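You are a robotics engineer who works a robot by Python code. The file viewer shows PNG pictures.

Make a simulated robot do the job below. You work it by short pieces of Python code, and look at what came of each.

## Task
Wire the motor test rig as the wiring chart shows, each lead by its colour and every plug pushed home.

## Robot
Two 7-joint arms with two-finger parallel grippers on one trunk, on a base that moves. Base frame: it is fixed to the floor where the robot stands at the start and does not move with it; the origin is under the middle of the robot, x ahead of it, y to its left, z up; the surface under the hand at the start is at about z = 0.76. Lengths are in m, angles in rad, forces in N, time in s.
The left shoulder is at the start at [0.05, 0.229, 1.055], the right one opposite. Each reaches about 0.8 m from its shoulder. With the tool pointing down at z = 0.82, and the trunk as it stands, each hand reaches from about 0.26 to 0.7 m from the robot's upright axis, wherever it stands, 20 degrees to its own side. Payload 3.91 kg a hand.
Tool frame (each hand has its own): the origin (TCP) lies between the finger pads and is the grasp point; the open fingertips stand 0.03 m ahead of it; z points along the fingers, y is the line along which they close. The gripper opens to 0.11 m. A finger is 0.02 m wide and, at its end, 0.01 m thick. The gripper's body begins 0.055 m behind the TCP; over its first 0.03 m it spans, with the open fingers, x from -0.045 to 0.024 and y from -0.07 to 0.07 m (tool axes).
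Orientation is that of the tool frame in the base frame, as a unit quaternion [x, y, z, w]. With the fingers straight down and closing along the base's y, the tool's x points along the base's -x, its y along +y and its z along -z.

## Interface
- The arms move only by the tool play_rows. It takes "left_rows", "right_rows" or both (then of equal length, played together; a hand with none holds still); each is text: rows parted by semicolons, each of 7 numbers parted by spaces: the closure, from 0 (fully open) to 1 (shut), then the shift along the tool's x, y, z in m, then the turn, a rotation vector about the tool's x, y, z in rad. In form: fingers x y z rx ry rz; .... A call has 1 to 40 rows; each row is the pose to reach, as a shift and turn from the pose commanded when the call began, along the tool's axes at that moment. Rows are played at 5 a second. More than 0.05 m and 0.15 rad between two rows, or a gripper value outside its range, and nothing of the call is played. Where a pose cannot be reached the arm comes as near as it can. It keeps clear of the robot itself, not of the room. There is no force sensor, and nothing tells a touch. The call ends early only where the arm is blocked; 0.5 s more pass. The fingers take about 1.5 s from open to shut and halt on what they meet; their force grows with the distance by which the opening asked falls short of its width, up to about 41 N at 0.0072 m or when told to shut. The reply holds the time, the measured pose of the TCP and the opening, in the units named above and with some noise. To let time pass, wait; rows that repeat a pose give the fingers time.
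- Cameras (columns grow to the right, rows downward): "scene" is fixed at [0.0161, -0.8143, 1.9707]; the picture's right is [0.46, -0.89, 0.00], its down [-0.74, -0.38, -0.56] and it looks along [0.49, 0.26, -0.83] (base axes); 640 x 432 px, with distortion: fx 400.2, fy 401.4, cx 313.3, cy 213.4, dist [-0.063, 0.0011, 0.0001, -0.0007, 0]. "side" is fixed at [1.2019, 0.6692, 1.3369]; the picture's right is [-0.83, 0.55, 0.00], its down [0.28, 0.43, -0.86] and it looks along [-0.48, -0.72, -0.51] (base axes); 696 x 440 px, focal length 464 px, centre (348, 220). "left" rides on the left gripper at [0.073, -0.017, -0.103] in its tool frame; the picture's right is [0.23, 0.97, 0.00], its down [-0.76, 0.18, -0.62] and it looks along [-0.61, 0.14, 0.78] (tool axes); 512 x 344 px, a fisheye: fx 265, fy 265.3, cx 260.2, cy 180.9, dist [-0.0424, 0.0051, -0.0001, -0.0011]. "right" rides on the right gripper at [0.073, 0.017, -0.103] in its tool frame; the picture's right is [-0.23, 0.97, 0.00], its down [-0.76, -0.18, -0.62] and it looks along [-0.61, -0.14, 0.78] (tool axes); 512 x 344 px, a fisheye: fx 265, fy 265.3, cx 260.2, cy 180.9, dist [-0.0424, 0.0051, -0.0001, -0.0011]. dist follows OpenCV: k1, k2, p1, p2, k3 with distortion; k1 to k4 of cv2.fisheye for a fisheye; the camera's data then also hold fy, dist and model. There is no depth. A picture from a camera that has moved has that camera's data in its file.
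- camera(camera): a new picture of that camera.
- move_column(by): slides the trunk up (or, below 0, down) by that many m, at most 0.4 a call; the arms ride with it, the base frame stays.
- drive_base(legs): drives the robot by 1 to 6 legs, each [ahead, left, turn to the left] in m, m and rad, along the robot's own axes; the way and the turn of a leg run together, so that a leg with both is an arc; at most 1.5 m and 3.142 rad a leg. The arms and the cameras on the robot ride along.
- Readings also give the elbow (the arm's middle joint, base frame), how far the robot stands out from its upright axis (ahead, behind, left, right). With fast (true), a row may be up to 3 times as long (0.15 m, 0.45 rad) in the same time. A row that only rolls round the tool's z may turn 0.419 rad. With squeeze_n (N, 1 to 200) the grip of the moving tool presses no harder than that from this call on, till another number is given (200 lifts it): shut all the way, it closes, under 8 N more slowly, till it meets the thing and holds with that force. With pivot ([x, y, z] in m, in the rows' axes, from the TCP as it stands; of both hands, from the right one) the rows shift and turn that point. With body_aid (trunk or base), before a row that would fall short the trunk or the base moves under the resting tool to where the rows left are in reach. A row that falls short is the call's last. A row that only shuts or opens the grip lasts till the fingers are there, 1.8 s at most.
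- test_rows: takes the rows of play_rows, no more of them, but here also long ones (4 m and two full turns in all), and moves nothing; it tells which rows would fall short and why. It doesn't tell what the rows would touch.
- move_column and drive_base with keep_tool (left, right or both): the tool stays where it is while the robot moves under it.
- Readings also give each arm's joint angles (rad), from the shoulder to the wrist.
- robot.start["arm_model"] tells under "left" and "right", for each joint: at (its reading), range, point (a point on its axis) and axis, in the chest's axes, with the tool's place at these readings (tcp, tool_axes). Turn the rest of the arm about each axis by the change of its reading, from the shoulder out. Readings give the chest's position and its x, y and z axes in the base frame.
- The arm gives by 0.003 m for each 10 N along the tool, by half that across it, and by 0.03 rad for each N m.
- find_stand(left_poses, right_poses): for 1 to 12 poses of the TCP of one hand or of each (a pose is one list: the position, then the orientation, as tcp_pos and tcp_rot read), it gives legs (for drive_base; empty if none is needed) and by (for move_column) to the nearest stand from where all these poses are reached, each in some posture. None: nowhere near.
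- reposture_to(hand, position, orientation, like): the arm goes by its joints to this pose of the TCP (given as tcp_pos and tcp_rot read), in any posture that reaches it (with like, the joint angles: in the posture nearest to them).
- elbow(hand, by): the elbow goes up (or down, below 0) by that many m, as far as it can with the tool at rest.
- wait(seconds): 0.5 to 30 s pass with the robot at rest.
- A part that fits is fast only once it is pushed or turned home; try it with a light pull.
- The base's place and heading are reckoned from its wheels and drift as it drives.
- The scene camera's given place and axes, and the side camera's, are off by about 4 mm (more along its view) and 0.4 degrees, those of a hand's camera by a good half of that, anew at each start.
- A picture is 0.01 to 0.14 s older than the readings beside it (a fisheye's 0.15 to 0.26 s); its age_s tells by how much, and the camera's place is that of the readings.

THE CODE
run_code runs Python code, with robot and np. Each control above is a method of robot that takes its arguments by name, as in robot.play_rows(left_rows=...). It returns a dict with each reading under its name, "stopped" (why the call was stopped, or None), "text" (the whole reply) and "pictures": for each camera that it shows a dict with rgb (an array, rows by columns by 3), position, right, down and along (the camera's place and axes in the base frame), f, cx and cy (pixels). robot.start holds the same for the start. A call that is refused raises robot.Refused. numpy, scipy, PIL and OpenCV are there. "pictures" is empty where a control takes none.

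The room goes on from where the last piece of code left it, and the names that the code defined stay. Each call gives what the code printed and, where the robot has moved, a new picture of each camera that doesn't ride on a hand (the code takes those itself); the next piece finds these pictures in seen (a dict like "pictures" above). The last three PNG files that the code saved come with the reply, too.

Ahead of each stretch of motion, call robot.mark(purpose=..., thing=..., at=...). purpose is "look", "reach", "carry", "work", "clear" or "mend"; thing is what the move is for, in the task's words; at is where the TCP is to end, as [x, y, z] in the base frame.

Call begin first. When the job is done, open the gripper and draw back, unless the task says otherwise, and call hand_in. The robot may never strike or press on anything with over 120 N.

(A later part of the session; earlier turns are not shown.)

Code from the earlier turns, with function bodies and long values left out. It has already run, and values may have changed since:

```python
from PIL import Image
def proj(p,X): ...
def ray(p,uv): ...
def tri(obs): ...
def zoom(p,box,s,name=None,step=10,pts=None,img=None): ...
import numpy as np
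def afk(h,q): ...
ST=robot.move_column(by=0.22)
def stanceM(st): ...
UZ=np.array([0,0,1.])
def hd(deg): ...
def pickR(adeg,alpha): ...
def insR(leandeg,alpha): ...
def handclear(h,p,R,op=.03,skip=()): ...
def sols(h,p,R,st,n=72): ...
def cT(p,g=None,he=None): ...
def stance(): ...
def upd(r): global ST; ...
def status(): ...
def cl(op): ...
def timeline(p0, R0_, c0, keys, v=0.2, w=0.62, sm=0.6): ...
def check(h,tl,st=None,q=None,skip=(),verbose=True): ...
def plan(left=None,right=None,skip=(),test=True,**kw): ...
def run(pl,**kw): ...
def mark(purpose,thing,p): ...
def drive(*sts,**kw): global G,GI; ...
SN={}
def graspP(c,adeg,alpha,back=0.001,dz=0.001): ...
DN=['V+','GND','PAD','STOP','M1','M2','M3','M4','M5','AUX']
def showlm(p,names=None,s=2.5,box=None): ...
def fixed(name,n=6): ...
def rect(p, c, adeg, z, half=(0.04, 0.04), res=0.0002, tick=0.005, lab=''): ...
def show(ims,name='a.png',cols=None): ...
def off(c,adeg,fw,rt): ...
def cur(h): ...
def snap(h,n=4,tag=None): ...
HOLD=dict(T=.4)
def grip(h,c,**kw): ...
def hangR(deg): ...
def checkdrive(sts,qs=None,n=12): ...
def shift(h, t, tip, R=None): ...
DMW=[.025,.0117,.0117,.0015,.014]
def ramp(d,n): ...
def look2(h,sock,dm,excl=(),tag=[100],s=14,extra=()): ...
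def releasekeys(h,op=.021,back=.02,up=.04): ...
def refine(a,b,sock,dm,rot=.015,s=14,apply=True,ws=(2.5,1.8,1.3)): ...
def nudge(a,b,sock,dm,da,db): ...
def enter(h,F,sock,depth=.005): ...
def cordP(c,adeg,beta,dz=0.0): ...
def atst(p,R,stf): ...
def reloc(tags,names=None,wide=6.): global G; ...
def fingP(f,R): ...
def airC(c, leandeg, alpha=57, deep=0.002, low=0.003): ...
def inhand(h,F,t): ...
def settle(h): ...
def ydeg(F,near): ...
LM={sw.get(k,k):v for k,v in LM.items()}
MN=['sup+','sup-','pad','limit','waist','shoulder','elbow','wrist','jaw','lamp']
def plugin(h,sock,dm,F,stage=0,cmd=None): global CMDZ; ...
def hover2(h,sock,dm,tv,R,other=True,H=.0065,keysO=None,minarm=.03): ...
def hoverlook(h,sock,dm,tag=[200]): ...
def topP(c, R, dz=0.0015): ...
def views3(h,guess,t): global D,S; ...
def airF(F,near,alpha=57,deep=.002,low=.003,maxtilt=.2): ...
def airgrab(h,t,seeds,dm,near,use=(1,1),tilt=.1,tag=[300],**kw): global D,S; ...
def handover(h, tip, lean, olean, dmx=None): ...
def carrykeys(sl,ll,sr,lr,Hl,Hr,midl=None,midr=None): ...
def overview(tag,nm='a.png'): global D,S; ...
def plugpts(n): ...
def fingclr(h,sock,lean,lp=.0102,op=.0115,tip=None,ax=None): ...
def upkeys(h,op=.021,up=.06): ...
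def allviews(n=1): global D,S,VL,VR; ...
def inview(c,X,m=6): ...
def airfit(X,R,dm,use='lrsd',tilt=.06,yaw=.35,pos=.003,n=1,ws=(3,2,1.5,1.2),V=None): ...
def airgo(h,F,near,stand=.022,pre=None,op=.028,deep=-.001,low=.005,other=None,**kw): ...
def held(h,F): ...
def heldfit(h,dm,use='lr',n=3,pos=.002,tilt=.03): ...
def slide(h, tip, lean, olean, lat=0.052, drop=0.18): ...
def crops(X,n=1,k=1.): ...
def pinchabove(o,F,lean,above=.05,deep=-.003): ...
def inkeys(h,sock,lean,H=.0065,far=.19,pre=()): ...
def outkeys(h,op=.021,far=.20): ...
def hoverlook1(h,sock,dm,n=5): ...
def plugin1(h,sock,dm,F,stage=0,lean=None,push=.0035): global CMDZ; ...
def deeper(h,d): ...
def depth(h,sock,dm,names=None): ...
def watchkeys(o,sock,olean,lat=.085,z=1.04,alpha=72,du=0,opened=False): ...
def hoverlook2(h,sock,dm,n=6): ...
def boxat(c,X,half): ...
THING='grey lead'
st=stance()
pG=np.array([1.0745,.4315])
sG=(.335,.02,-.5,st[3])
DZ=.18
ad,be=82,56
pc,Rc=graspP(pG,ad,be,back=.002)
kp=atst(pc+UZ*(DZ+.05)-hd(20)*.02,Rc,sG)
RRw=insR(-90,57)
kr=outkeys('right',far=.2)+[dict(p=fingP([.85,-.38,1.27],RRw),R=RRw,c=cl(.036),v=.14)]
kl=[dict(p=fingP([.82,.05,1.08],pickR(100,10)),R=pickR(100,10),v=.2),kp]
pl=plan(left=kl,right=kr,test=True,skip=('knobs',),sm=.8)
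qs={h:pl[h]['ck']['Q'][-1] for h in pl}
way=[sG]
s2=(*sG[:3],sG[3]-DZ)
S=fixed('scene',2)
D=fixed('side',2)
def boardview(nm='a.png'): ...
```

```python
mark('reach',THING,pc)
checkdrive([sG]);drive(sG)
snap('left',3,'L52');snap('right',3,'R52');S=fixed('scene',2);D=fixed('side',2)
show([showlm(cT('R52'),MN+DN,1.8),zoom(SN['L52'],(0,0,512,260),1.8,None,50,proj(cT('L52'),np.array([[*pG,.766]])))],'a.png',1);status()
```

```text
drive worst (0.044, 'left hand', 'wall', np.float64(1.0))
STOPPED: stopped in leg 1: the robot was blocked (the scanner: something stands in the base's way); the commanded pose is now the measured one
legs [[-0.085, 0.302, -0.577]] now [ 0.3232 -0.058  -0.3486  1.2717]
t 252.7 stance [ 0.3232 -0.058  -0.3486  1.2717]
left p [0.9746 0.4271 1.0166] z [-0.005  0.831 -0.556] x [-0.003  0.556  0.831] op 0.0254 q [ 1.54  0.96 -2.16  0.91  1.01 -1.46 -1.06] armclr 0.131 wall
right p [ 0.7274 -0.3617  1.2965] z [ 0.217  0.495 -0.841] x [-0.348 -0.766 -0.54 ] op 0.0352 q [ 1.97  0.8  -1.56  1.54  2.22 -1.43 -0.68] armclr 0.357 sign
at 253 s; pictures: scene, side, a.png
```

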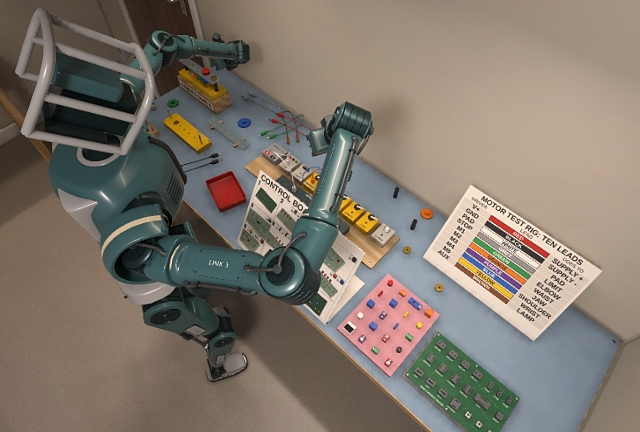

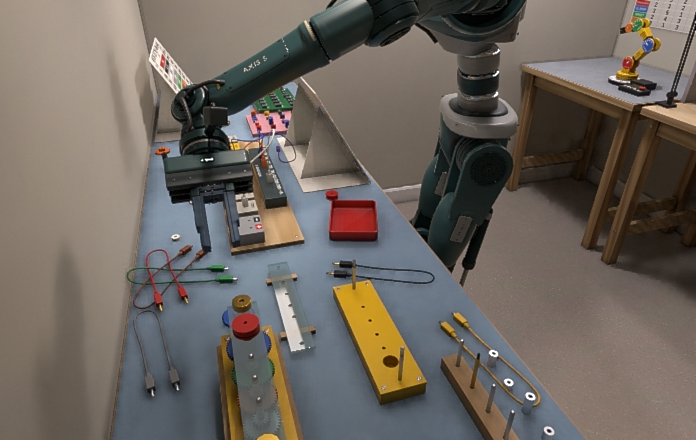

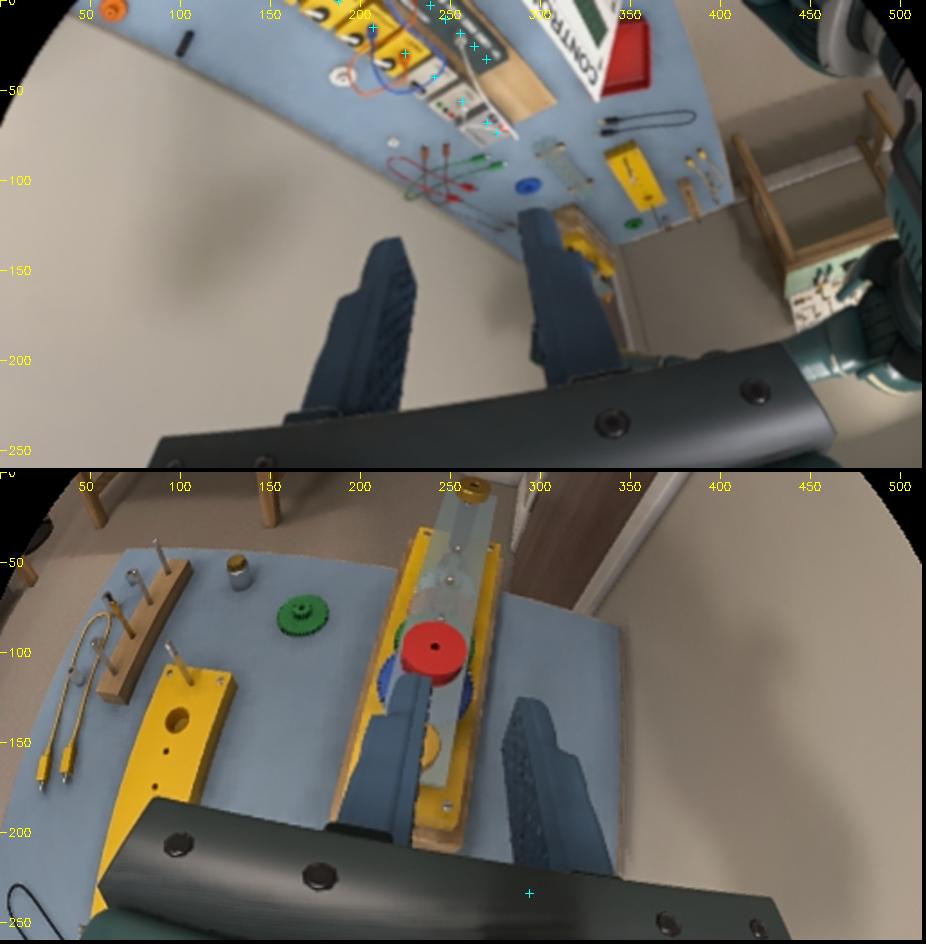

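```python
def ulim(h): return .54-.1676*np.cos(h)-.174*abs(np.sin(h))-.004
def reachL(pc,Rc,s2):
    Q,m,c=sols('left',pc,Rc,s2)
    if not len(Q): return None
    ok=(Q[:,4]>-.3)&(Q[:,5]<0)&(Q[:,2]<0)
    if not ok.any(): return None
    i=np.argmax(np.where(ok,np.minimum(m,.45)+np.minimum(c,.05)*5,-9));return Q[i].round(2),round(float(m[i]),2),round(float(c[i]),3)
st=stance()
for s0 in(st[:3],(ulim(.65),.06,-.65)):
  for ad in(70,75,80):
    for be in(56,):
      pc,Rc=graspP(pG,ad,be,back=.002)
      for dz in(-.17,-.21,-.25,-.29): print(np.round(s0,2),ad,be,dz,reachL(pc,Rc,(*s0,1.274+dz)))
reloc(['R52'])
```

```text
[ 0.32 -0.06 -0.35] 70 56 -0.17 None
[ 0.32 -0.06 -0.35] 70 56 -0.21 (array([ 0.99,  0.65, -0.43,  0.46, -0.26, -1.17, -1.71]), 0.42, 0.062)
[ 0.32 -0.06 -0.35] 70 56 -0.25 (array([ 1.29,  0.85, -1.51,  0.62,  0.57, -1.24, -1.5 ]), 0.59, 0.054)
[ 0.32 -0.06 -0.35] 70 56 -0.29 (array([ 1.51,  0.89, -1.89,  0.71,  0.81, -1.25, -1.46]), 0.67, 0.052)
[ 0.32 -0.06 -0.35] 75 56 -0.17 None
[ 0.32 -0.06 -0.35] 75 56 -0.21 None
[ 0.32 -0.06 -0.35] 75 56 -0.25 (array([ 1.12,  0.64, -0.5 ,  0.39, -0.25, -1.26, -1.7 ]), 0.35, 0.059)
[ 0.32 -0.06 -0.35] 75 56 -0.29 (array([ 1.46,  0.8 , -1.79,  0.53,  0.78, -1.29, -1.49]), 0.5, 0.052)
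[ 0.32 -0.06 -0.35] 80 56 -0.17 None
[ 0.32 -0.06 -0.35] 80 56 -0.21 None
[ 0.32 -0.06 -0.35] 80 56 -0.25 None
[ 0.32 -0.06 -0.35] 80 56 -0.29 None
[ 0.3   0.06 -0.65] 70 56 -0.17 (array([ 0.74,  0.99, -0.78,  0.77,  0.24, -1.39, -1.37]), 0.62, 0.054)
[ 0.3   0.06 -0.65] 70 56 -0.21 (array([ 0.92,  1.12, -1.12,  0.9 ,  0.46, -1.44, -1.31]), 0.57, 0.054)
[ 0.3   0.06 -0.65] 70 56 -0.25 (array([ 1.19,  1.2 , -1.47,  0.99,  0.62, -1.47, -1.29]), 0.54, 0.053)
[ 0.3   0.06 -0.65] 70 56 -0.29 (array([ 1.58,  1.23, -1.94,  1.05,  0.78, -1.47, -1.27]), 0.53, 0.054)
[ 0.3   0.06 -0.65] 75 56 -0.17 (array([ 0.8 ,  0.89, -0.69,  0.61,  0.13, -1.4 , -1.39]), 0.58, 0.051)
[ 0.3   0.06 -0.65] 75 56 -0.21 (array([ 1.01,  1.06, -1.22,  0.77,  0.51, -1.46, -1.29]), 0.55, 0.055)
[ 0.3   0.06 -0.65] 75 56 -0.25 (array([ 1.24,  1.14, -1.53,  0.87,  0.66, -1.5 , -1.27]), 0.51, 0.051)
[ 0.3   0.06 -0.65] 75 56 -0.29 (array([ 1.56,  1.17, -1.93,  0.94,  0.82, -1.51, -1.26]), 0.5, 0.05)
[ 0.3   0.06 -0.65] 80 56 -0.17 (array([ 0.9 ,  0.75, -0.39,  0.35, -0.22, -1.35, -1.44]), 0.32, 0.066)
[ 0.3   0.06 -0.65] 80 56 -0.21 (array([ 1.05,  0.97, -1.2 ,  0.6 ,  0.48, -1.47, -1.31]), 0.54, 0.053)
[ 0.3   0.06 -0.65] 80 56 -0.25 (array([ 1.28,  1.06, -1.58,  0.73,  0.71, -1.51, -1.26]), 0.49, 0.05)
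[ 0.3   0.06 -0.65] 80 56 -0.29 (array([ 1.6 ,  1.08, -2.06,  0.81,  0.95, -1.51, -1.23]), 0.5, 0.055)
reloc: nothing
at 253 s; pictures: none, as the robot has not moved
```

```python
sG=(.288,.085,-.85,st[3]);ad,be=96,56;pc,Rc=graspP(pG,ad,be,back=.002)
for dz in(-.15,-.18,-.21,-.25): print(dz,reachL(pc,Rc,(*sG[:3],1.274+dz)))
print(handclear('left',pc,Rc,.025,('table',)))
way=[(.295,.02,-.6),sG];checkdrive(way)
```

```text
-0.15 None
-0.18 None
-0.21 None
-0.25 None
(np.float64(0.005955881487999644), 'wall', array([-0.017,  0.062, -0.1  ,  0.008]))
drive worst (0.025, 'left hand', 'wall', np.float64(1.0))
at 253 s; pictures: none, as the robot has not moved
```

```python
cG=np.array([1.096,.312])
for ad in(62,68,74):
    for be in(45,52,58):
      pc,Rc=cordP(cG,ad,be)
      print(ad,be,[(dz,(lambda r:r and r[1:])(reachL(pc,Rc,(*st[:3],1.274+dz)))) for dz in(-.17,-.21,-.25,-.29)],[np.round(x,3) if i==0 else x for i,x in enumerate(handclear('left',pc,Rc,.025,('table',))[:2])])
```

```text
62 45 [(-0.17, (0.33, 0.083)), (-0.21, (0.54, 0.064)), (-0.25, (0.6, 0.054)), (-0.29, (0.62, 0.051))] [np.float64(0.025), 'wall']
62 52 [(-0.17, (0.41, 0.073)), (-0.21, (0.6, 0.054)), (-0.25, (0.62, 0.05)), (-0.29, (0.63, 0.054))] [np.float64(0.03), 'wall']
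62 58 [(-0.17, (0.41, 0.051)), (-0.21, (0.62, 0.051)), (-0.25, (0.62, 0.051)), (-0.29, (0.61, 0.051))] [np.float64(0.028), 'bluegear']
68 45 [(-0.17, None), (-0.21, (0.25, 0.069)), (-0.25, (0.45, 0.054)), (-0.29, (0.53, 0.052))] [np.float64(0.018), 'wall']
68 52 [(-0.17, None), (-0.21, (0.34, 0.076)), (-0.25, (0.52, 0.054)), (-0.29, (0.53, 0.054))] [np.float64(0.022), 'wall']
68 58 [(-0.17, None), (-0.21, (0.34, 0.059)), (-0.25, (0.54, 0.052)), (-0.29, (0.52, 0.05))] [np.float64(0.025), 'wall']
74 45 [(-0.17, None), (-0.21, None), (-0.25, None), (-0.29, (0.2, 0.054))] [np.float64(0.011), 'wall']
74 52 [(-0.17, None), (-0.21, None), (-0.25, None), (-0.29, (0.33, 0.052))] [np.float64(0.014), 'wall']
74 58 [(-0.17, None), (-0.21, None), (-0.25, None), (-0.29, (0.37, 0.053))] [np.float64(0.016), 'wall']
at 253 s; pictures: none, as the robot has not moved
```

```python
print({k:v.round(3).tolist() for k,v in LM.items() if k not in MN+DN})
YH=[k for k in LM if k.startswith('yh')]
reloc(['L52','R52'],names=YH+MN+DN,wide=7)
show([showlm(cT('L52'),[k for k in LM if k not in MN+DN],4,(50,80,200,230)),showlm(cT('R52'),MN+DN,6,(190,0,310,100))],'a.png')
```

```text
{'scL': [0.813, 0.11, 0.771], 'scR': [0.815, -0.495, 0.776], 'yh0': [0.753, 0.39, 0.785], 'yh1': [0.753, 0.426, 0.785], 'yh2': [0.753, 0.46, 0.785], 'yh3': [0.753, 0.491, 0.785], 'yh4': [0.753, 0.519, 0.785], 'ys0': [0.725, 0.331, 0.785], 'ys1': [0.78, 0.338, 0.79], 'ys2': [0.724, 0.562, 0.785], 'ys3': [0.78, 0.562, 0.785]}
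reloc moved [-2.   3.9  2.8] n 1 res [0.1]
at 253 s; pictures: a.png
```

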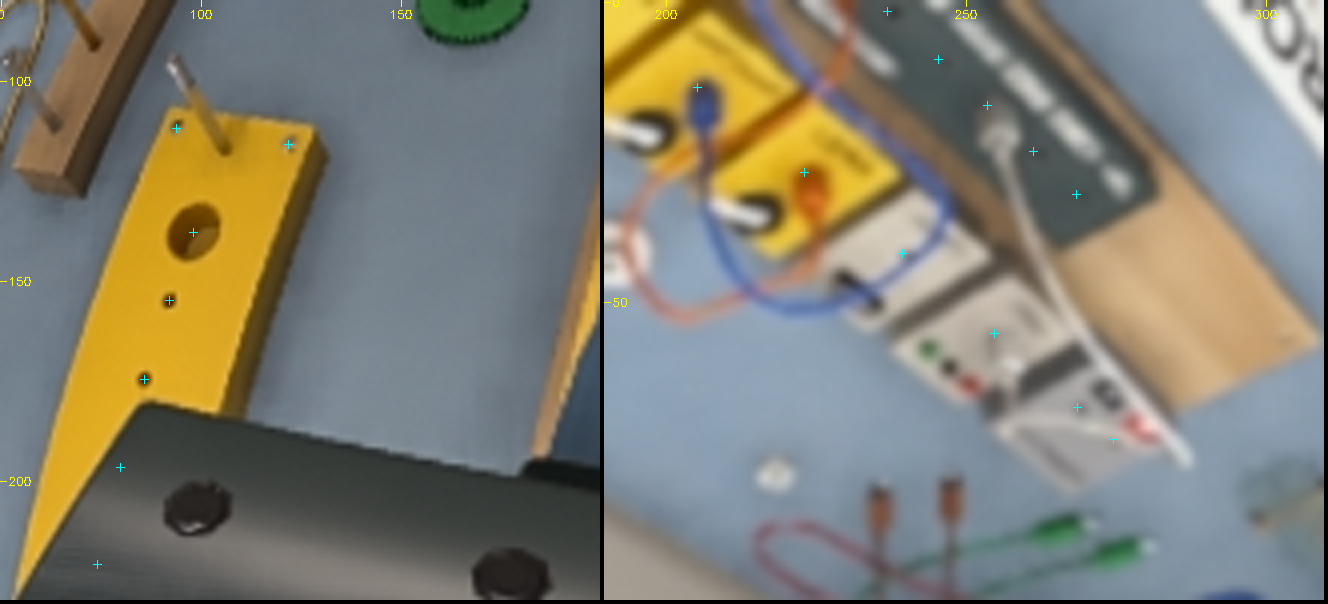

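```python
ad,be,DZ=66,50,.24;pc,Rc=cordP(cG,ad,be);st=stance()
pR,RR=cur('right')
pl=plan(left=[dict(p=pc+UZ*(DZ+.035)-hd(0)*.004,R=Rc,c=cl(.024),v=.13)],right=[dict(p=pR+UZ*.08,v=.08)],test=True)
s2=(*st[:3],st[3]-DZ)
for h in pl:
    p,R,c=pl[h]['tl'][-1];tl=[(p-UZ*DZ,R,c)]
    if h=='left': tl=timeline(*tl[0],[dict(p=pc)])
    ck=check(h,tl,s2,pl[h]['ck']['Q'][-1],skip=('table',));assert ck['arm']>.03 and ck['err']<.002
mark('reach',THING,pc);run(pl)
upd(robot.move_column(by=-DZ));status()
snap('left',4,'L53');S=fixed('scene',2);D=fixed('side',2)
show([rect(cT('L53'),cG,ad,.762,(.05,.06),.0002),zoom(SN['L53'],(150,60,400,215),2.6,None,20,proj(cT('L53'),np.r_[cG,.762]))],'a.png')
```

```text
left rows 11 err 0.0000 arm 0.083 wall row 9 hand 0.028 wall row 10 margin 0.40 j3 qend [ 1.58  0.68 -2.07  0.7   1.06 -1.29 -1.41]
right rows 11 err 0.0002 arm 0.359 sign row 0 hand 0.253 sign row 0 margin 0.41 j6 qend [ 2.09  0.7  -1.51  1.34  2.28 -1.6  -0.67]
arms apart 0.449 row 9; tips 0.813..0.876 end 0.813
test: every row is in reach
left rows 4 err 0.0000 arm 0.079 wall row 3 hand 0.024 wall row 3 margin 0.49 j3 qend [ 1.49  0.62 -2.06  0.56  1.08 -1.21 -1.42]
right rows 1 err 0.0000 arm 0.198 sign row 0 hand 0.092 sign row 0 margin 0.41 j6 qend [ 2.09  0.7  -1.51  1.34  2.28 -1.6  -0.67]
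["left joints allow a turn about the tool's z of: [1.571, -4.538]", "right joints allow a turn about the tool's z of: [4.014, -2.443]"]
left off target [2.2 0.2 1.8] mm [ 0.0022 -0.001   0.003 ] q [ 1.56  0.67 -2.01  0.65  1.02 -1.29 -1.44] op 0.0241
right off target [-2.1 -1.1 -1.1] mm [-0.0009 -0.0014 -0.0003] q [ 2.09  0.7  -1.51  1.35  2.28 -1.6  -0.66] op 0.0352
t 258.4 stance [ 0.3216 -0.0543 -0.3458  1.0346]
left p [1.0873 0.2971 0.8236] z [ 0.311  0.702 -0.641] x [0.258 0.587 0.768] op 0.0241 q [ 1.57  0.66 -2.07  0.65  1.06 -1.27 -1.43] armclr 0.079 wall
right p [ 0.7256 -0.3574  1.1366] z [ 0.217  0.494 -0.842] x [-0.346 -0.767 -0.54 ] op 0.0352 q [ 2.09  0.7  -1.52  1.35  2.28 -1.6  -0.67] armclr 0.198 sign
at 258 s; pictures: scene, side, a.png
```

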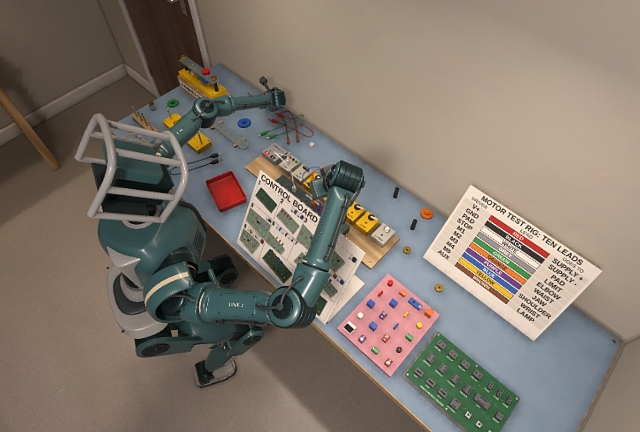

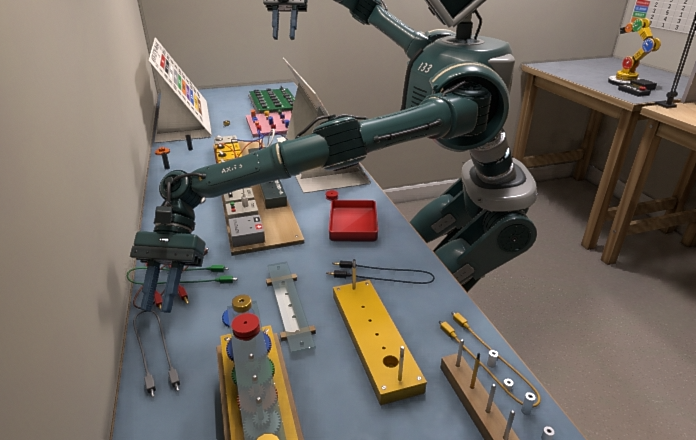

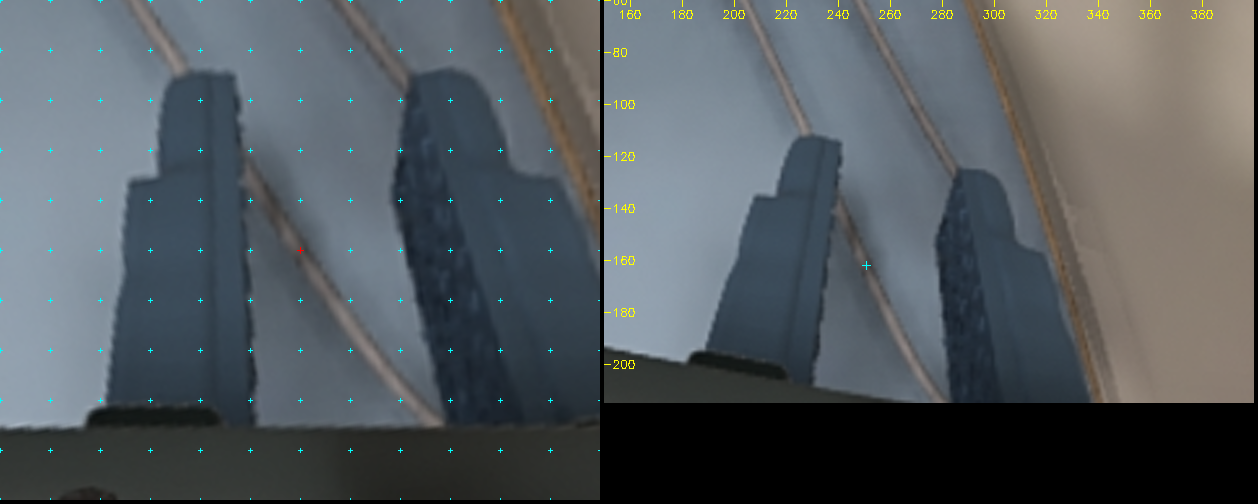

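```python
cG2=off(cG,ad,0,-1.2);pc,Rc=cordP(cG2,ad,be,dz=-.0012)
pl=plan(left=[dict(p=pc+UZ*.012,R=Rc,v=.07,c=cl(.018)),dict(p=pc,v=.035),dict(T=.2)],test=False,skip=('table',));run(pl)
grip('left',1.0)
snap('left',3,'L54');p,R=cur('left');print('corner',p+R@np.array([-.01,0,.03]));D=fixed('side',3)
show([zoom(SN['L54'],(170,20,350,215),3.5,None,20),zoom(D,(110,270,210,400),5,None,20)])
```

```text
left rows 8 err 0.0002 arm 0.080 wall row 5 hand 0.025 wall row 4 margin 0.50 j3 qend [ 1.48  0.62 -2.06  0.57  1.07 -1.21 -1.41]
arms apart 0.446 row 5; tips 0.814..0.830 end 0.830
["left joints allow a turn about the tool's z of: [1.571, -4.538]"]
left off target [1.1 1.4 2.3] mm [-0.0034  0.0035 -0.002 ] q [ 1.47  0.62 -2.04  0.55  1.06 -1.21 -1.44] op 0.0176
left opening 0.002 t 261.0
corner [1.0958 0.3141 0.7611]
at 261 s; pictures: scene, side, a.png
```

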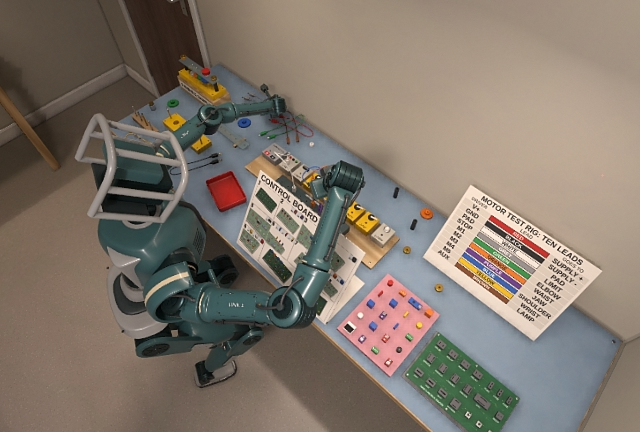

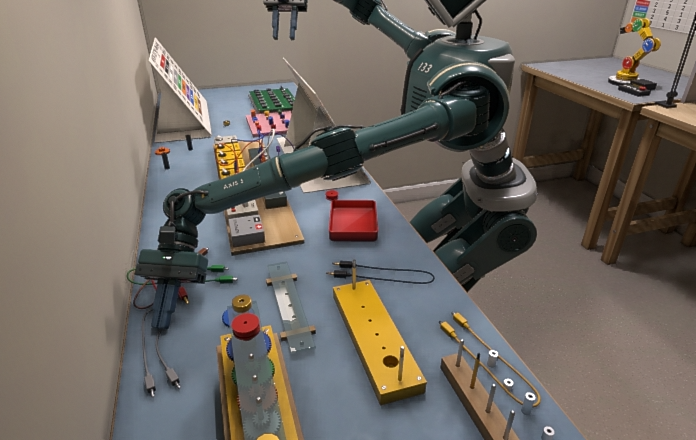

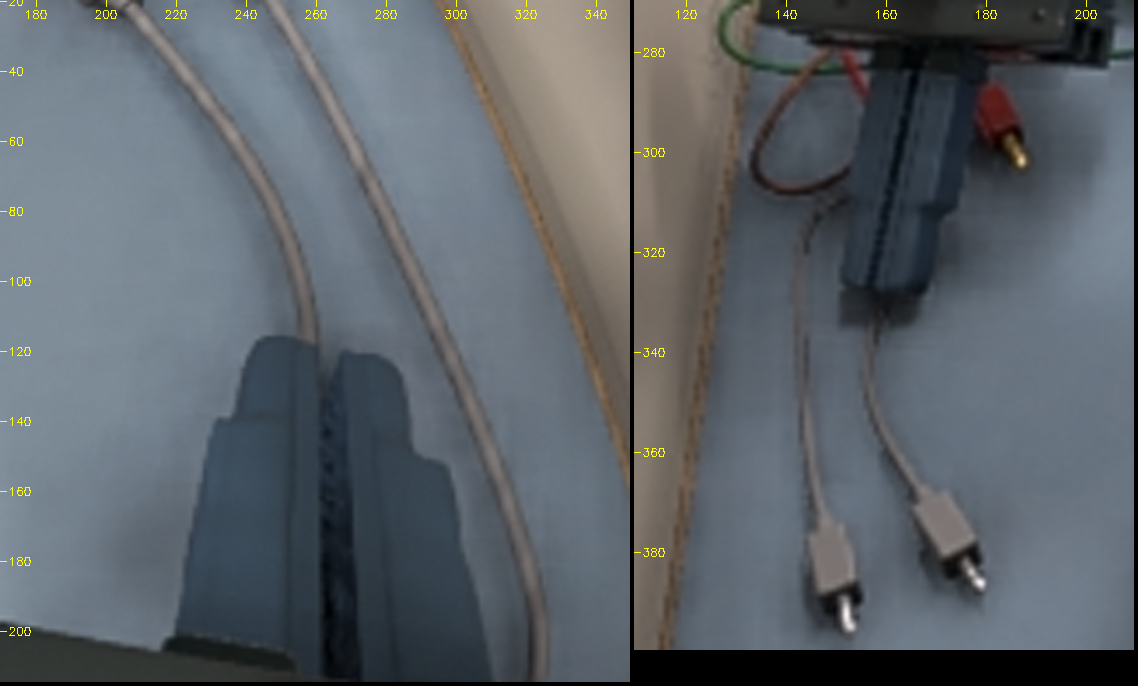

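```python
pin=np.array([.80,-.06,1.34]);Rh=insR(85,62)
mark('carry',THING,fingP(pin,Rh))
upd(robot.move_column(by=DZ-.001))
RRw=insR(-95,57);fw=pin+[-.005,-.125,-.10]
kl=[dict(p=fingP([1.06,.29,1.16],pickR(66,42)),R=pickR(66,42),v=.16),dict(p=fingP([.93,.15,1.29],pickR(75,10)),R=pickR(75,10),v=.17),dict(p=fingP(pin,Rh),R=Rh,v=.14),HOLD]
kr=[dict(T=1.5),dict(p=fingP(fw,RRw),R=RRw,v=.1)]
pl=plan(left=kl,right=kr,test=True,sm=1.0);print(ST['left_opening'])
if max(pl[h]['ck']['err'] for h in pl)<.002:
    run(pl);upd(robot.wait(seconds=1.0))
    V=crops(pin+[0,-.03,-.14],k=1.8);status()
```

```text
left rows 28 err 0.0001 arm 0.079 wall row 0 hand 0.024 wall row 0 margin 0.03 j6 qend [ 2.19  0.83 -1.58  1.57  2.23 -1.56 -0.43]
right rows 28 err 0.0001 arm 0.291 sign row 21 hand 0.227 sign row 22 margin 0.41 j6 qend [ 1.87  0.32 -1.54  1.25  2.24 -1.4  -0.86]
arms apart 0.142 row 25; tips 0.164..0.831 end 0.164
test: every row is in reach
0.002
["left joints allow a turn about the tool's z of: [2.618, -3.84]", "right joints allow a turn about the tool's z of: [4.189, -2.269]"]
left off target [-2.8 -0.3 -1.5] mm [ 0.0026 -0.0032 -0.0013] q [ 2.29  0.83 -1.73  1.58  2.3  -1.5  -0.47] op 0.002
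right off target [-0.  -0.7  0.3] mm [-0.0003  0.0021 -0.0025] q [ 1.86  0.32 -1.53  1.25  2.23 -1.4  -0.86] op 0.0352
t 272.5 stance [ 0.3207 -0.0541 -0.3458  1.2729]
left p [ 0.7984 -0.0463  1.365 ] z [-0.039 -0.465 -0.885] x [ 0.08   0.881 -0.466] op 0.002 q [ 2.29  0.83 -1.73  1.58  2.3  -1.5  -0.47] armclr 0.302 wall
right p [ 0.7935 -0.202   1.2655] z [ 0.047  0.542 -0.839] x [-0.076 -0.835 -0.544] op 0.0352 q [ 1.86  0.32 -1.53  1.25  2.23 -1.4  -0.86] armclr 0.291 sign
at 272 s; pictures: scene, side, a.png
```

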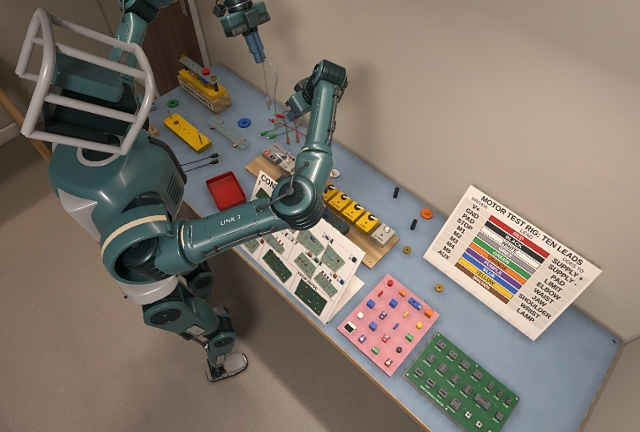

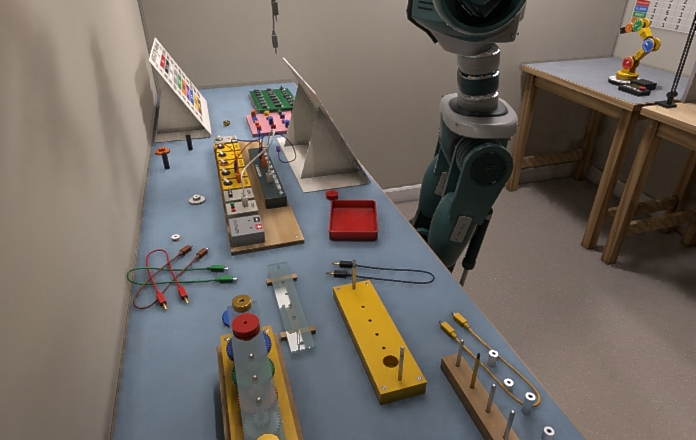

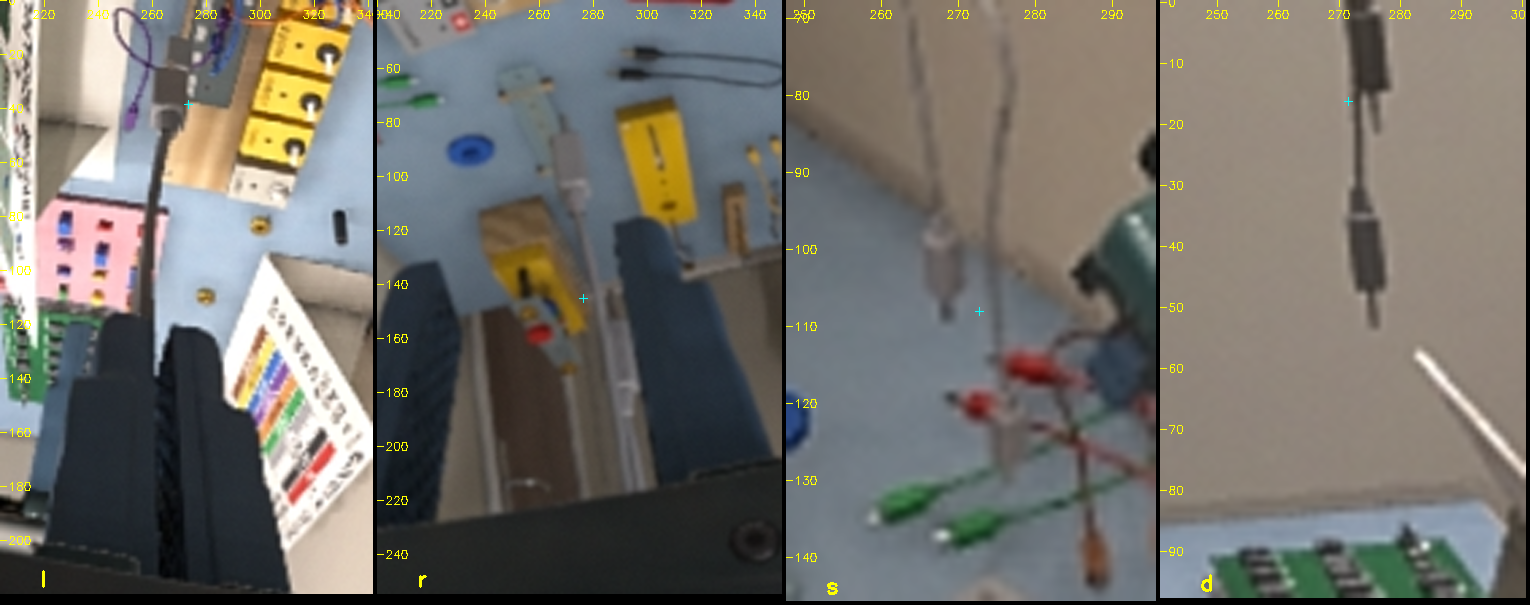

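```python
XA,e=tri([(V['r'],(271.7,94.5)),(V['s'],(276.3,123.5)),(V['d'],(274.4,41.3))]);print(XA,e)
XB,e=tri([(V['r'],(290,167)),(V['s'],(268,102.5)),(V['d'],(274.8,8.3)),(V['l'],(266.5,36))]);print(XB,e)
Xc,e=tri([(V['r'],(277.5,125)),(V['s'],(275.2,110)),(V['d'],(273,22))]);print('cord',Xc,e)
FA_=airfit(XA,hangR(-95),DMW,'rsd',V=V)
```

```text
[ 0.7958 -0.1016  1.1484] [array([-2.14,  0.44]), array([-0.59,  0.57]), array([-0.01, -0.5 ])]
[ 0.7931 -0.0775  1.2175] [array([-1.66, -2.19]), array([-0.76, -0.26]), array([ 0.1 , -0.56]), array([0.33, 0.89])]
cord [ 0.7978 -0.098   1.1886] [array([-3.  ,  5.66]), array([-0.93,  2.67]), array([-0.81, -0.6 ])]
c [ 0.7959 -0.0993  1.1488] tip [ 0.7946 -0.1013  1.1224] ax [-0.05  -0.075 -0.996] y [-0.178 -0.981  0.083] sd [0.17 0.43 0.27] [0.021 0.013 0.03 ] dm [25.  11.7 11.7  1.5 14. ] rms 0.24 n 40
{'r': 14, 's': 13, 'd': 13}
at 272 s; pictures: a.png
```

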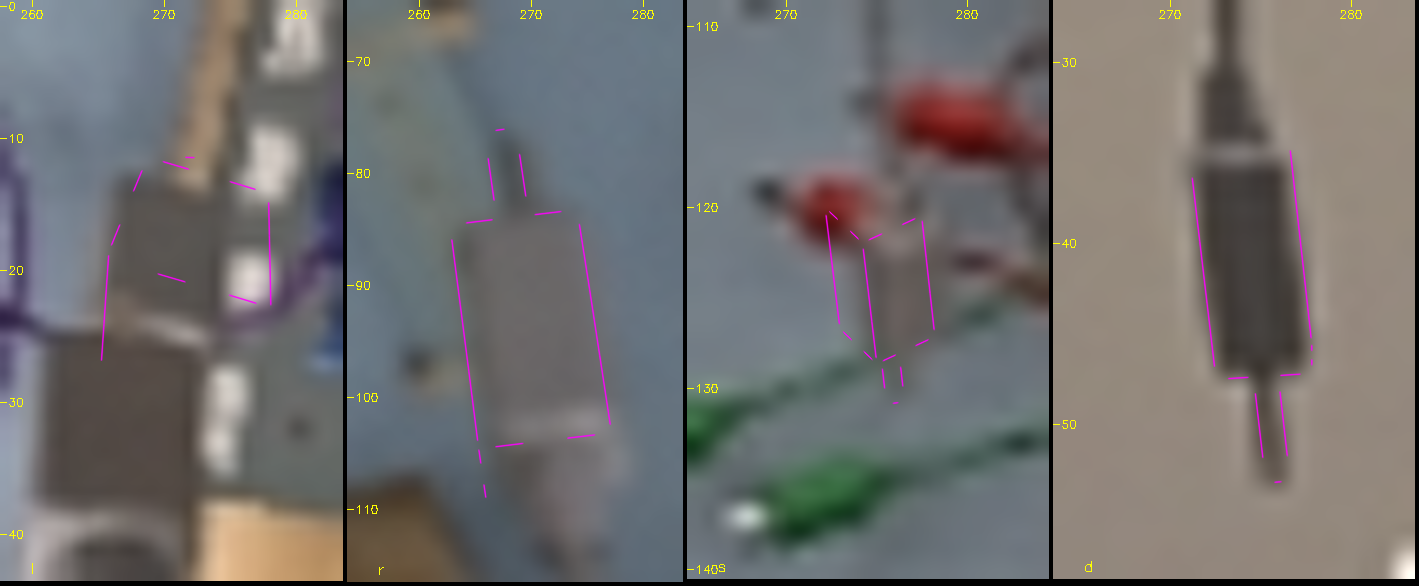

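```python
def pinchabove(o,c,lean,above=.05,deep=-.003,stand=.0,op=.02):
    Ro=insR(lean,57);f=np.asarray(c)+UZ*above+hd(lean)*deep;pa=fingP(f,Ro)
    k=([dict(p=pa+hd(lean)*stand,R=Ro,v=.1)] if stand else [])+[dict(p=pa,R=Ro,v=.06,c=cl(op)),dict(T=.2)]
    pl=plan(**{o:k},test=False);assert pl[o]['ck']['err']<.002;mark('reach',THING+', cord above the second plug',pa);run(pl);grip(o,1.0)
pinchabove('right',FA_['c']+[0,.001,0],-95,above=.047,deep=-.001,stand=.025,op=.022)
V=crops(FA_['c']+UZ*.035,k=1.3)
```

```text
right rows 10 err 0.0002 arm 0.268 sign row 8 hand 0.185 sign row 5 margin 0.56 j2 qend [ 1.81  0.16 -1.58  1.29  2.17 -1.23 -0.74]
arms apart 0.079 row 8; tips 0.149..0.163 end 0.149
["right joints allow a turn about the tool's z of: [4.014, -2.269]"]
right off target [ 0.6 -0.4 -0.8] mm [ 0.0036 -0.0006 -0.0005] q [ 1.8   0.16 -1.57  1.28  2.16 -1.23 -0.74] op 0.0221
right opening 0.0022 t 275.6
at 276 s; pictures: scene, side, a.png
```

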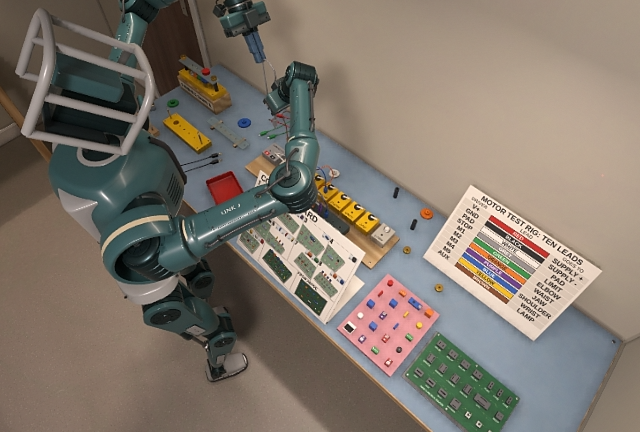

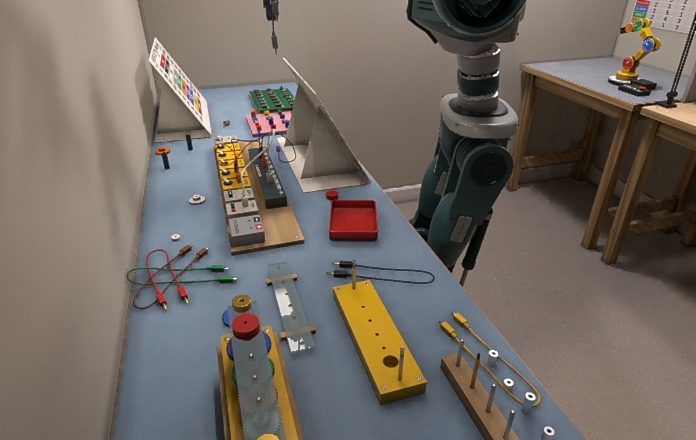

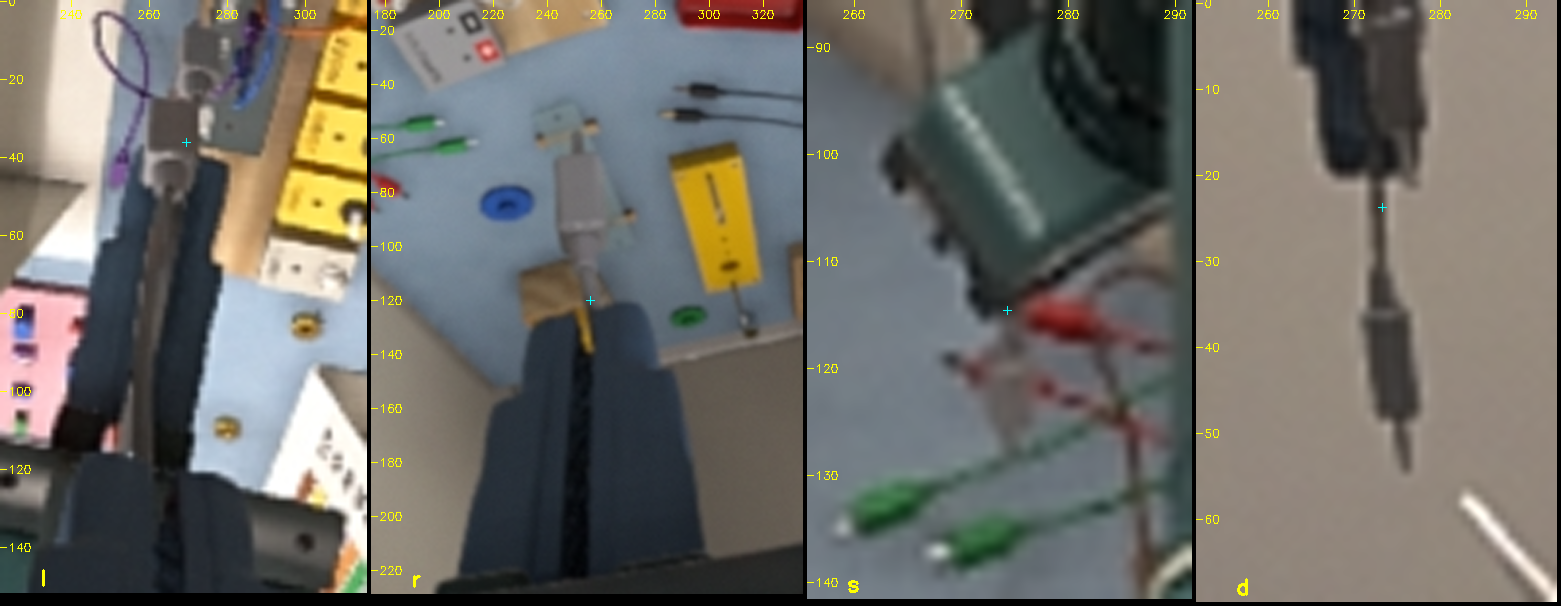

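```python
def letdown(o,fo,olean,h,lean,s_above,lat=.042,drop=.228,stand=.05):
    # o pinches the cord above a plug and goes to fo; h (pinching s_above over the other plug's centre) lets it hang and comes before that plug
    fo=np.array(fo,float);d=hd(lean);ex=fo+d*lat-UZ*drop;Ro=insR(olean,57);Rh_=insR(lean,57);pa,Ra=airC(ex,lean,deep=-.001,low=.005);p,R=cur(h);f0=p+R[:,2]*.03
    f1=ex+UZ*s_above+d*.003;via=(f0+f1)/2+d*.022
    k={o:[dict(p=fingP(fo,Ro),R=Ro,v=.06)],h:[dict(p=fingP(via,Rh_),R=Rh_,v=.11),dict(p=fingP(f1,Rh_),v=.1),dict(T=.2),dict(c=cl(.018),T=.4),dict(T=.2),dict(p=fingP(f1+d*.035,Rh_),c=cl(.034),v=.08),dict(p=pa+d*stand,R=Ra,v=.12),HOLD]}
    pl=plan(**k,test=False);assert max(pl[x]['ck']['err'] for x in pl)<.002
    mark('reach',THING+', hanging plug',pa);run(pl);return ex
ex=letdown('right',[.825,-.115,1.275],-95,'left',88,.122)
V=crops(ex)
```

```text
left rows 25 err 0.0003 arm 0.254 sign row 22 hand 0.130 sign row 22 margin 0.51 j6 qend [ 1.8   1.11 -1.99  1.88  1.96 -0.85 -0.69]
right rows 25 err 0.0001 arm 0.265 sign row 0 hand 0.190 sign row 0 margin 0.46 j2 qend [ 1.91  0.05 -1.5   0.96  2.24 -1.45 -0.84]
arms apart 0.066 row 2; tips 0.067..0.249 end 0.249
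["left joints allow a turn about the tool's z of: [2.269, -3.84]", "right joints allow a turn about the tool's z of: [4.014, -2.269]"]
left off target [-0.1 -1.1  1.6] mm [-0.0013  0.0005  0.0003] q [ 1.79  1.11 -1.98  1.88  1.96 -0.86 -0.68] op 0.0345
right off target [-0.3 -0.5  0.9] mm [-0.0045 -0.0055 -0.0006] q [ 1.91  0.05 -1.5   0.96  2.23 -1.46 -0.85] op 0.0022
at 282 s; pictures: scene, side, a.png
```

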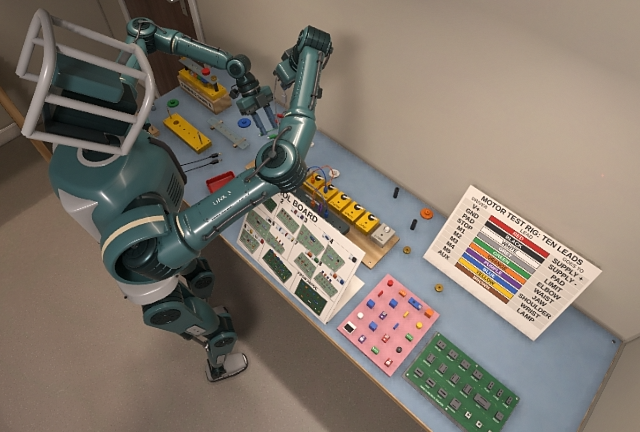

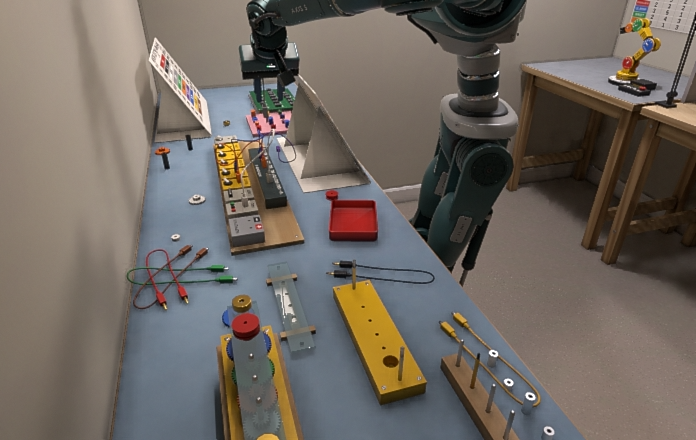

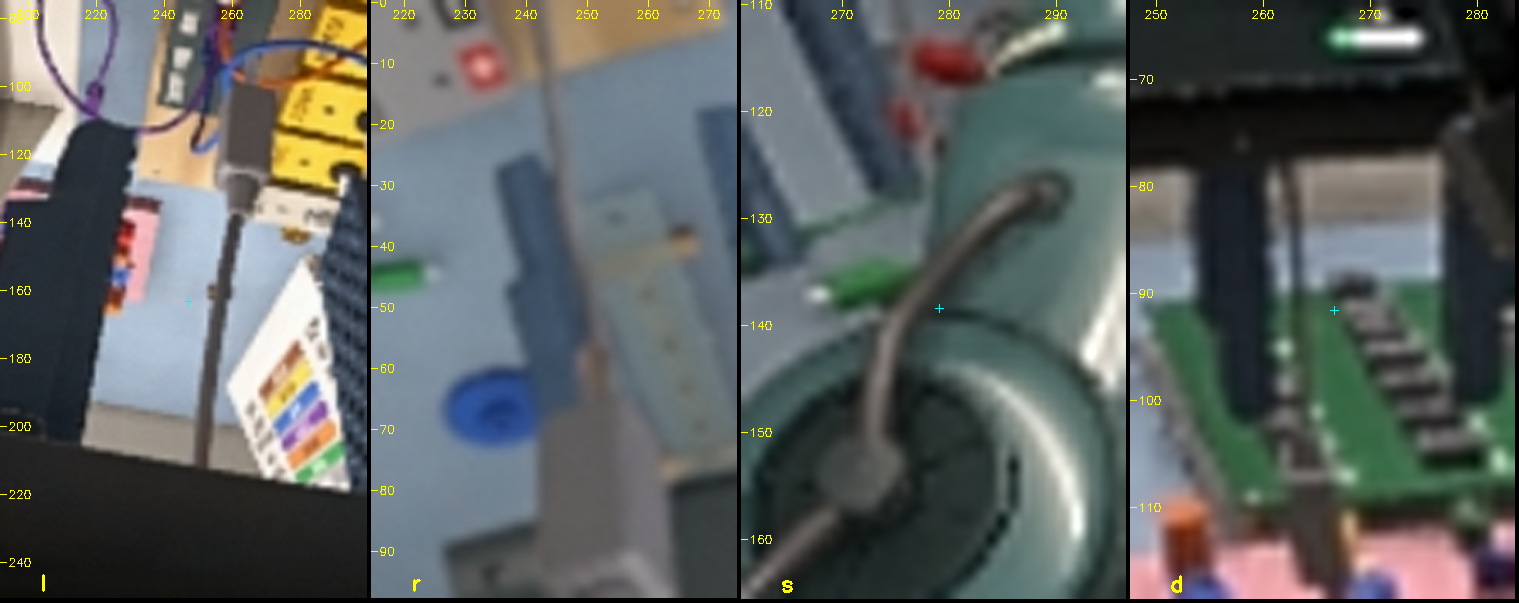

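```python
X0,e=tri([(V['l'],(265.3,115)),(V['d'],(265,112.5))]);print(X0,e);V0=V
pR,RR=cur('right');dz=ex[2]-X0[2];print(dz)
pl=plan(right=[dict(p=pR+UZ*.05,v=.05),HOLD],test=False);run(pl)
V=crops(X0+UZ*.05)
```

```text
[ 0.8347 -0.0784  0.9983] [array([-0.78, -0.87]), array([-0.38, -0.23])]
0.0486775809049399
right rows 10 err 0.0002 arm 0.294 sign row 0 hand 0.271 wall row 0 margin 0.39 j2 qend [ 1.99 -0.02 -1.46  0.79  2.27 -1.57 -0.87]
arms apart 0.173 row 0; tips 0.249..0.295 end 0.295
["right joints allow a turn about the tool's z of: [4.014, -2.094]"]
right off target [-0.1  0.4  1.3] mm [0.0009 0.0008 0.0009] q [ 2.   -0.02 -1.47  0.79  2.28 -1.57 -0.87] op 0.0022
at 284 s; pictures: scene, side, a.png
```

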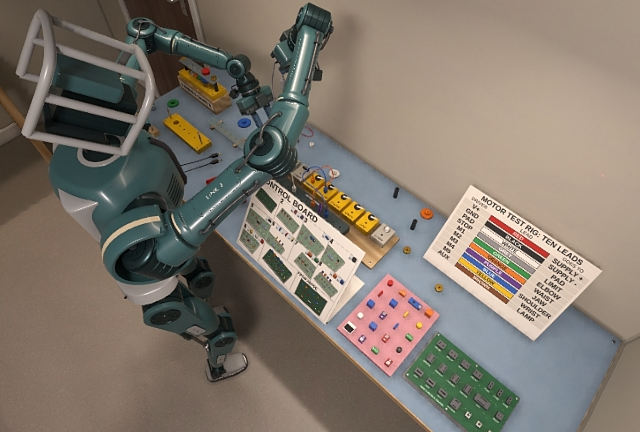

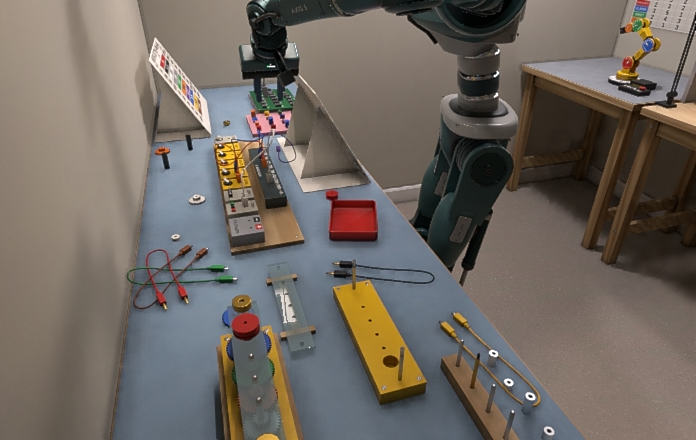

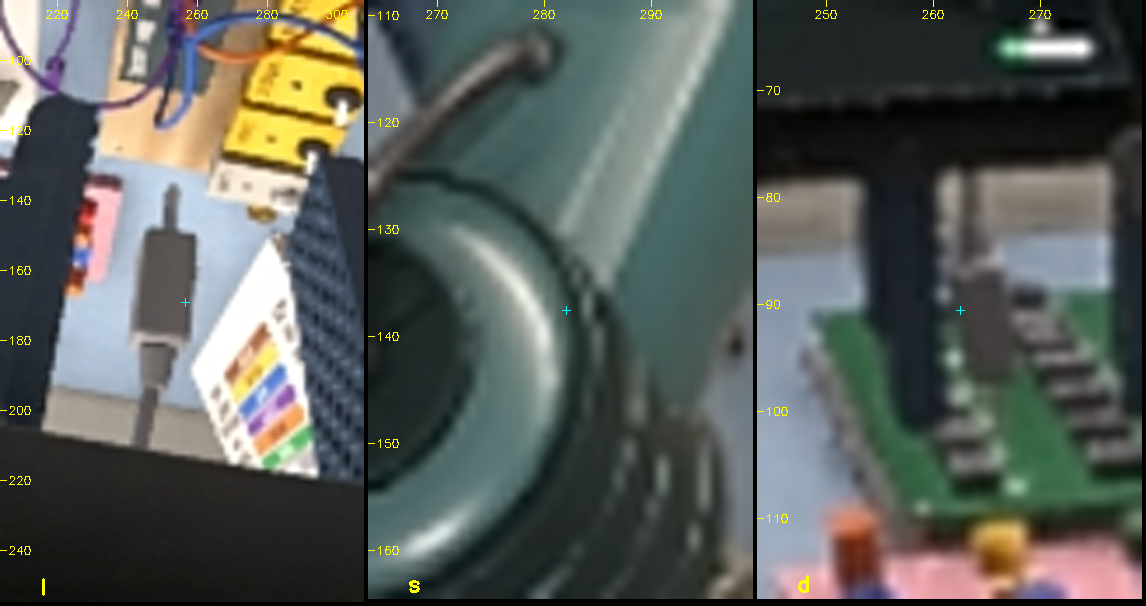

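```python
X,e=tri([(V['l'],(251,165.3)),(V['d'],(264.8,91.6))]);print(X,e)
X=V['l']['position']+ray(V['l'],(251,165.3))*np.linalg.norm(X0+UZ*.05-V['l']['position'])
F=airfit(X,hangR(88),DMW,'ld',V=V,pos=.006,tilt=.05);im=np.array(Image.open('a.png'))
airgo('left',F,88,deep=-.002,low=.006)
F=airfit(F['c'],F['R'],DMW,'ld',tilt=.03,yaw=.1,pos=.003,n=2);held('left',F);show([im],'b.png')
```

```text
[ 0.8301 -0.0785  1.0458] [array([-0.13, -0.35]), array([-0.08, -0.11])]
c [ 0.8302 -0.0835  1.0444] tip [ 0.8289 -0.0828  1.018 ] ax [-0.052  0.027 -0.998] y [0.018 1.    0.026] sd [0.12 1.35 0.63] [0.026 0.009 0.021] dm [25.  11.7 11.7  1.5 14. ] rms 0.29 n 22
{'l': 13, 'd': 9}
lean 89.0
left rows 9 err 0.0001 arm 0.216 sign row 6 hand 0.099 sign row 6 margin 0.59 j3 qend [ 1.78  0.92 -1.98  1.83  1.92 -0.78 -0.52]
arms apart 0.143 row 6; tips 0.286..0.296 end 0.286
["left joints allow a turn about the tool's z of: [2.443, -3.84]"]
left off target [-0.4 -0.1 -1. ] mm [0.0016 0.0023 0.0016] q [ 1.79  0.92 -1.99  1.82  1.93 -0.78 -0.53] op 0.0282
want centre [ 0.0011 -0.      0.028 ]
c [ 0.829  -0.0724  1.0492] tip [ 0.8274 -0.0715  1.0228] ax [-0.061  0.034 -0.998] y [0.057 0.998 0.03 ] sd [0.13 0.73 0.47] [0.017 0.012 0.03 ] dm [25.  11.7 11.7  1.5 14. ] rms 0.21 n 18
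{'l': 8, 'd': 10}
left TIP [ 0.0224 -0.0025  0.0388] AX [ 0.57  -0.059  0.82 ] centre [ 0.0073 -0.001   0.0171]
at 286 s; pictures: scene, side, a.png, b.png
```

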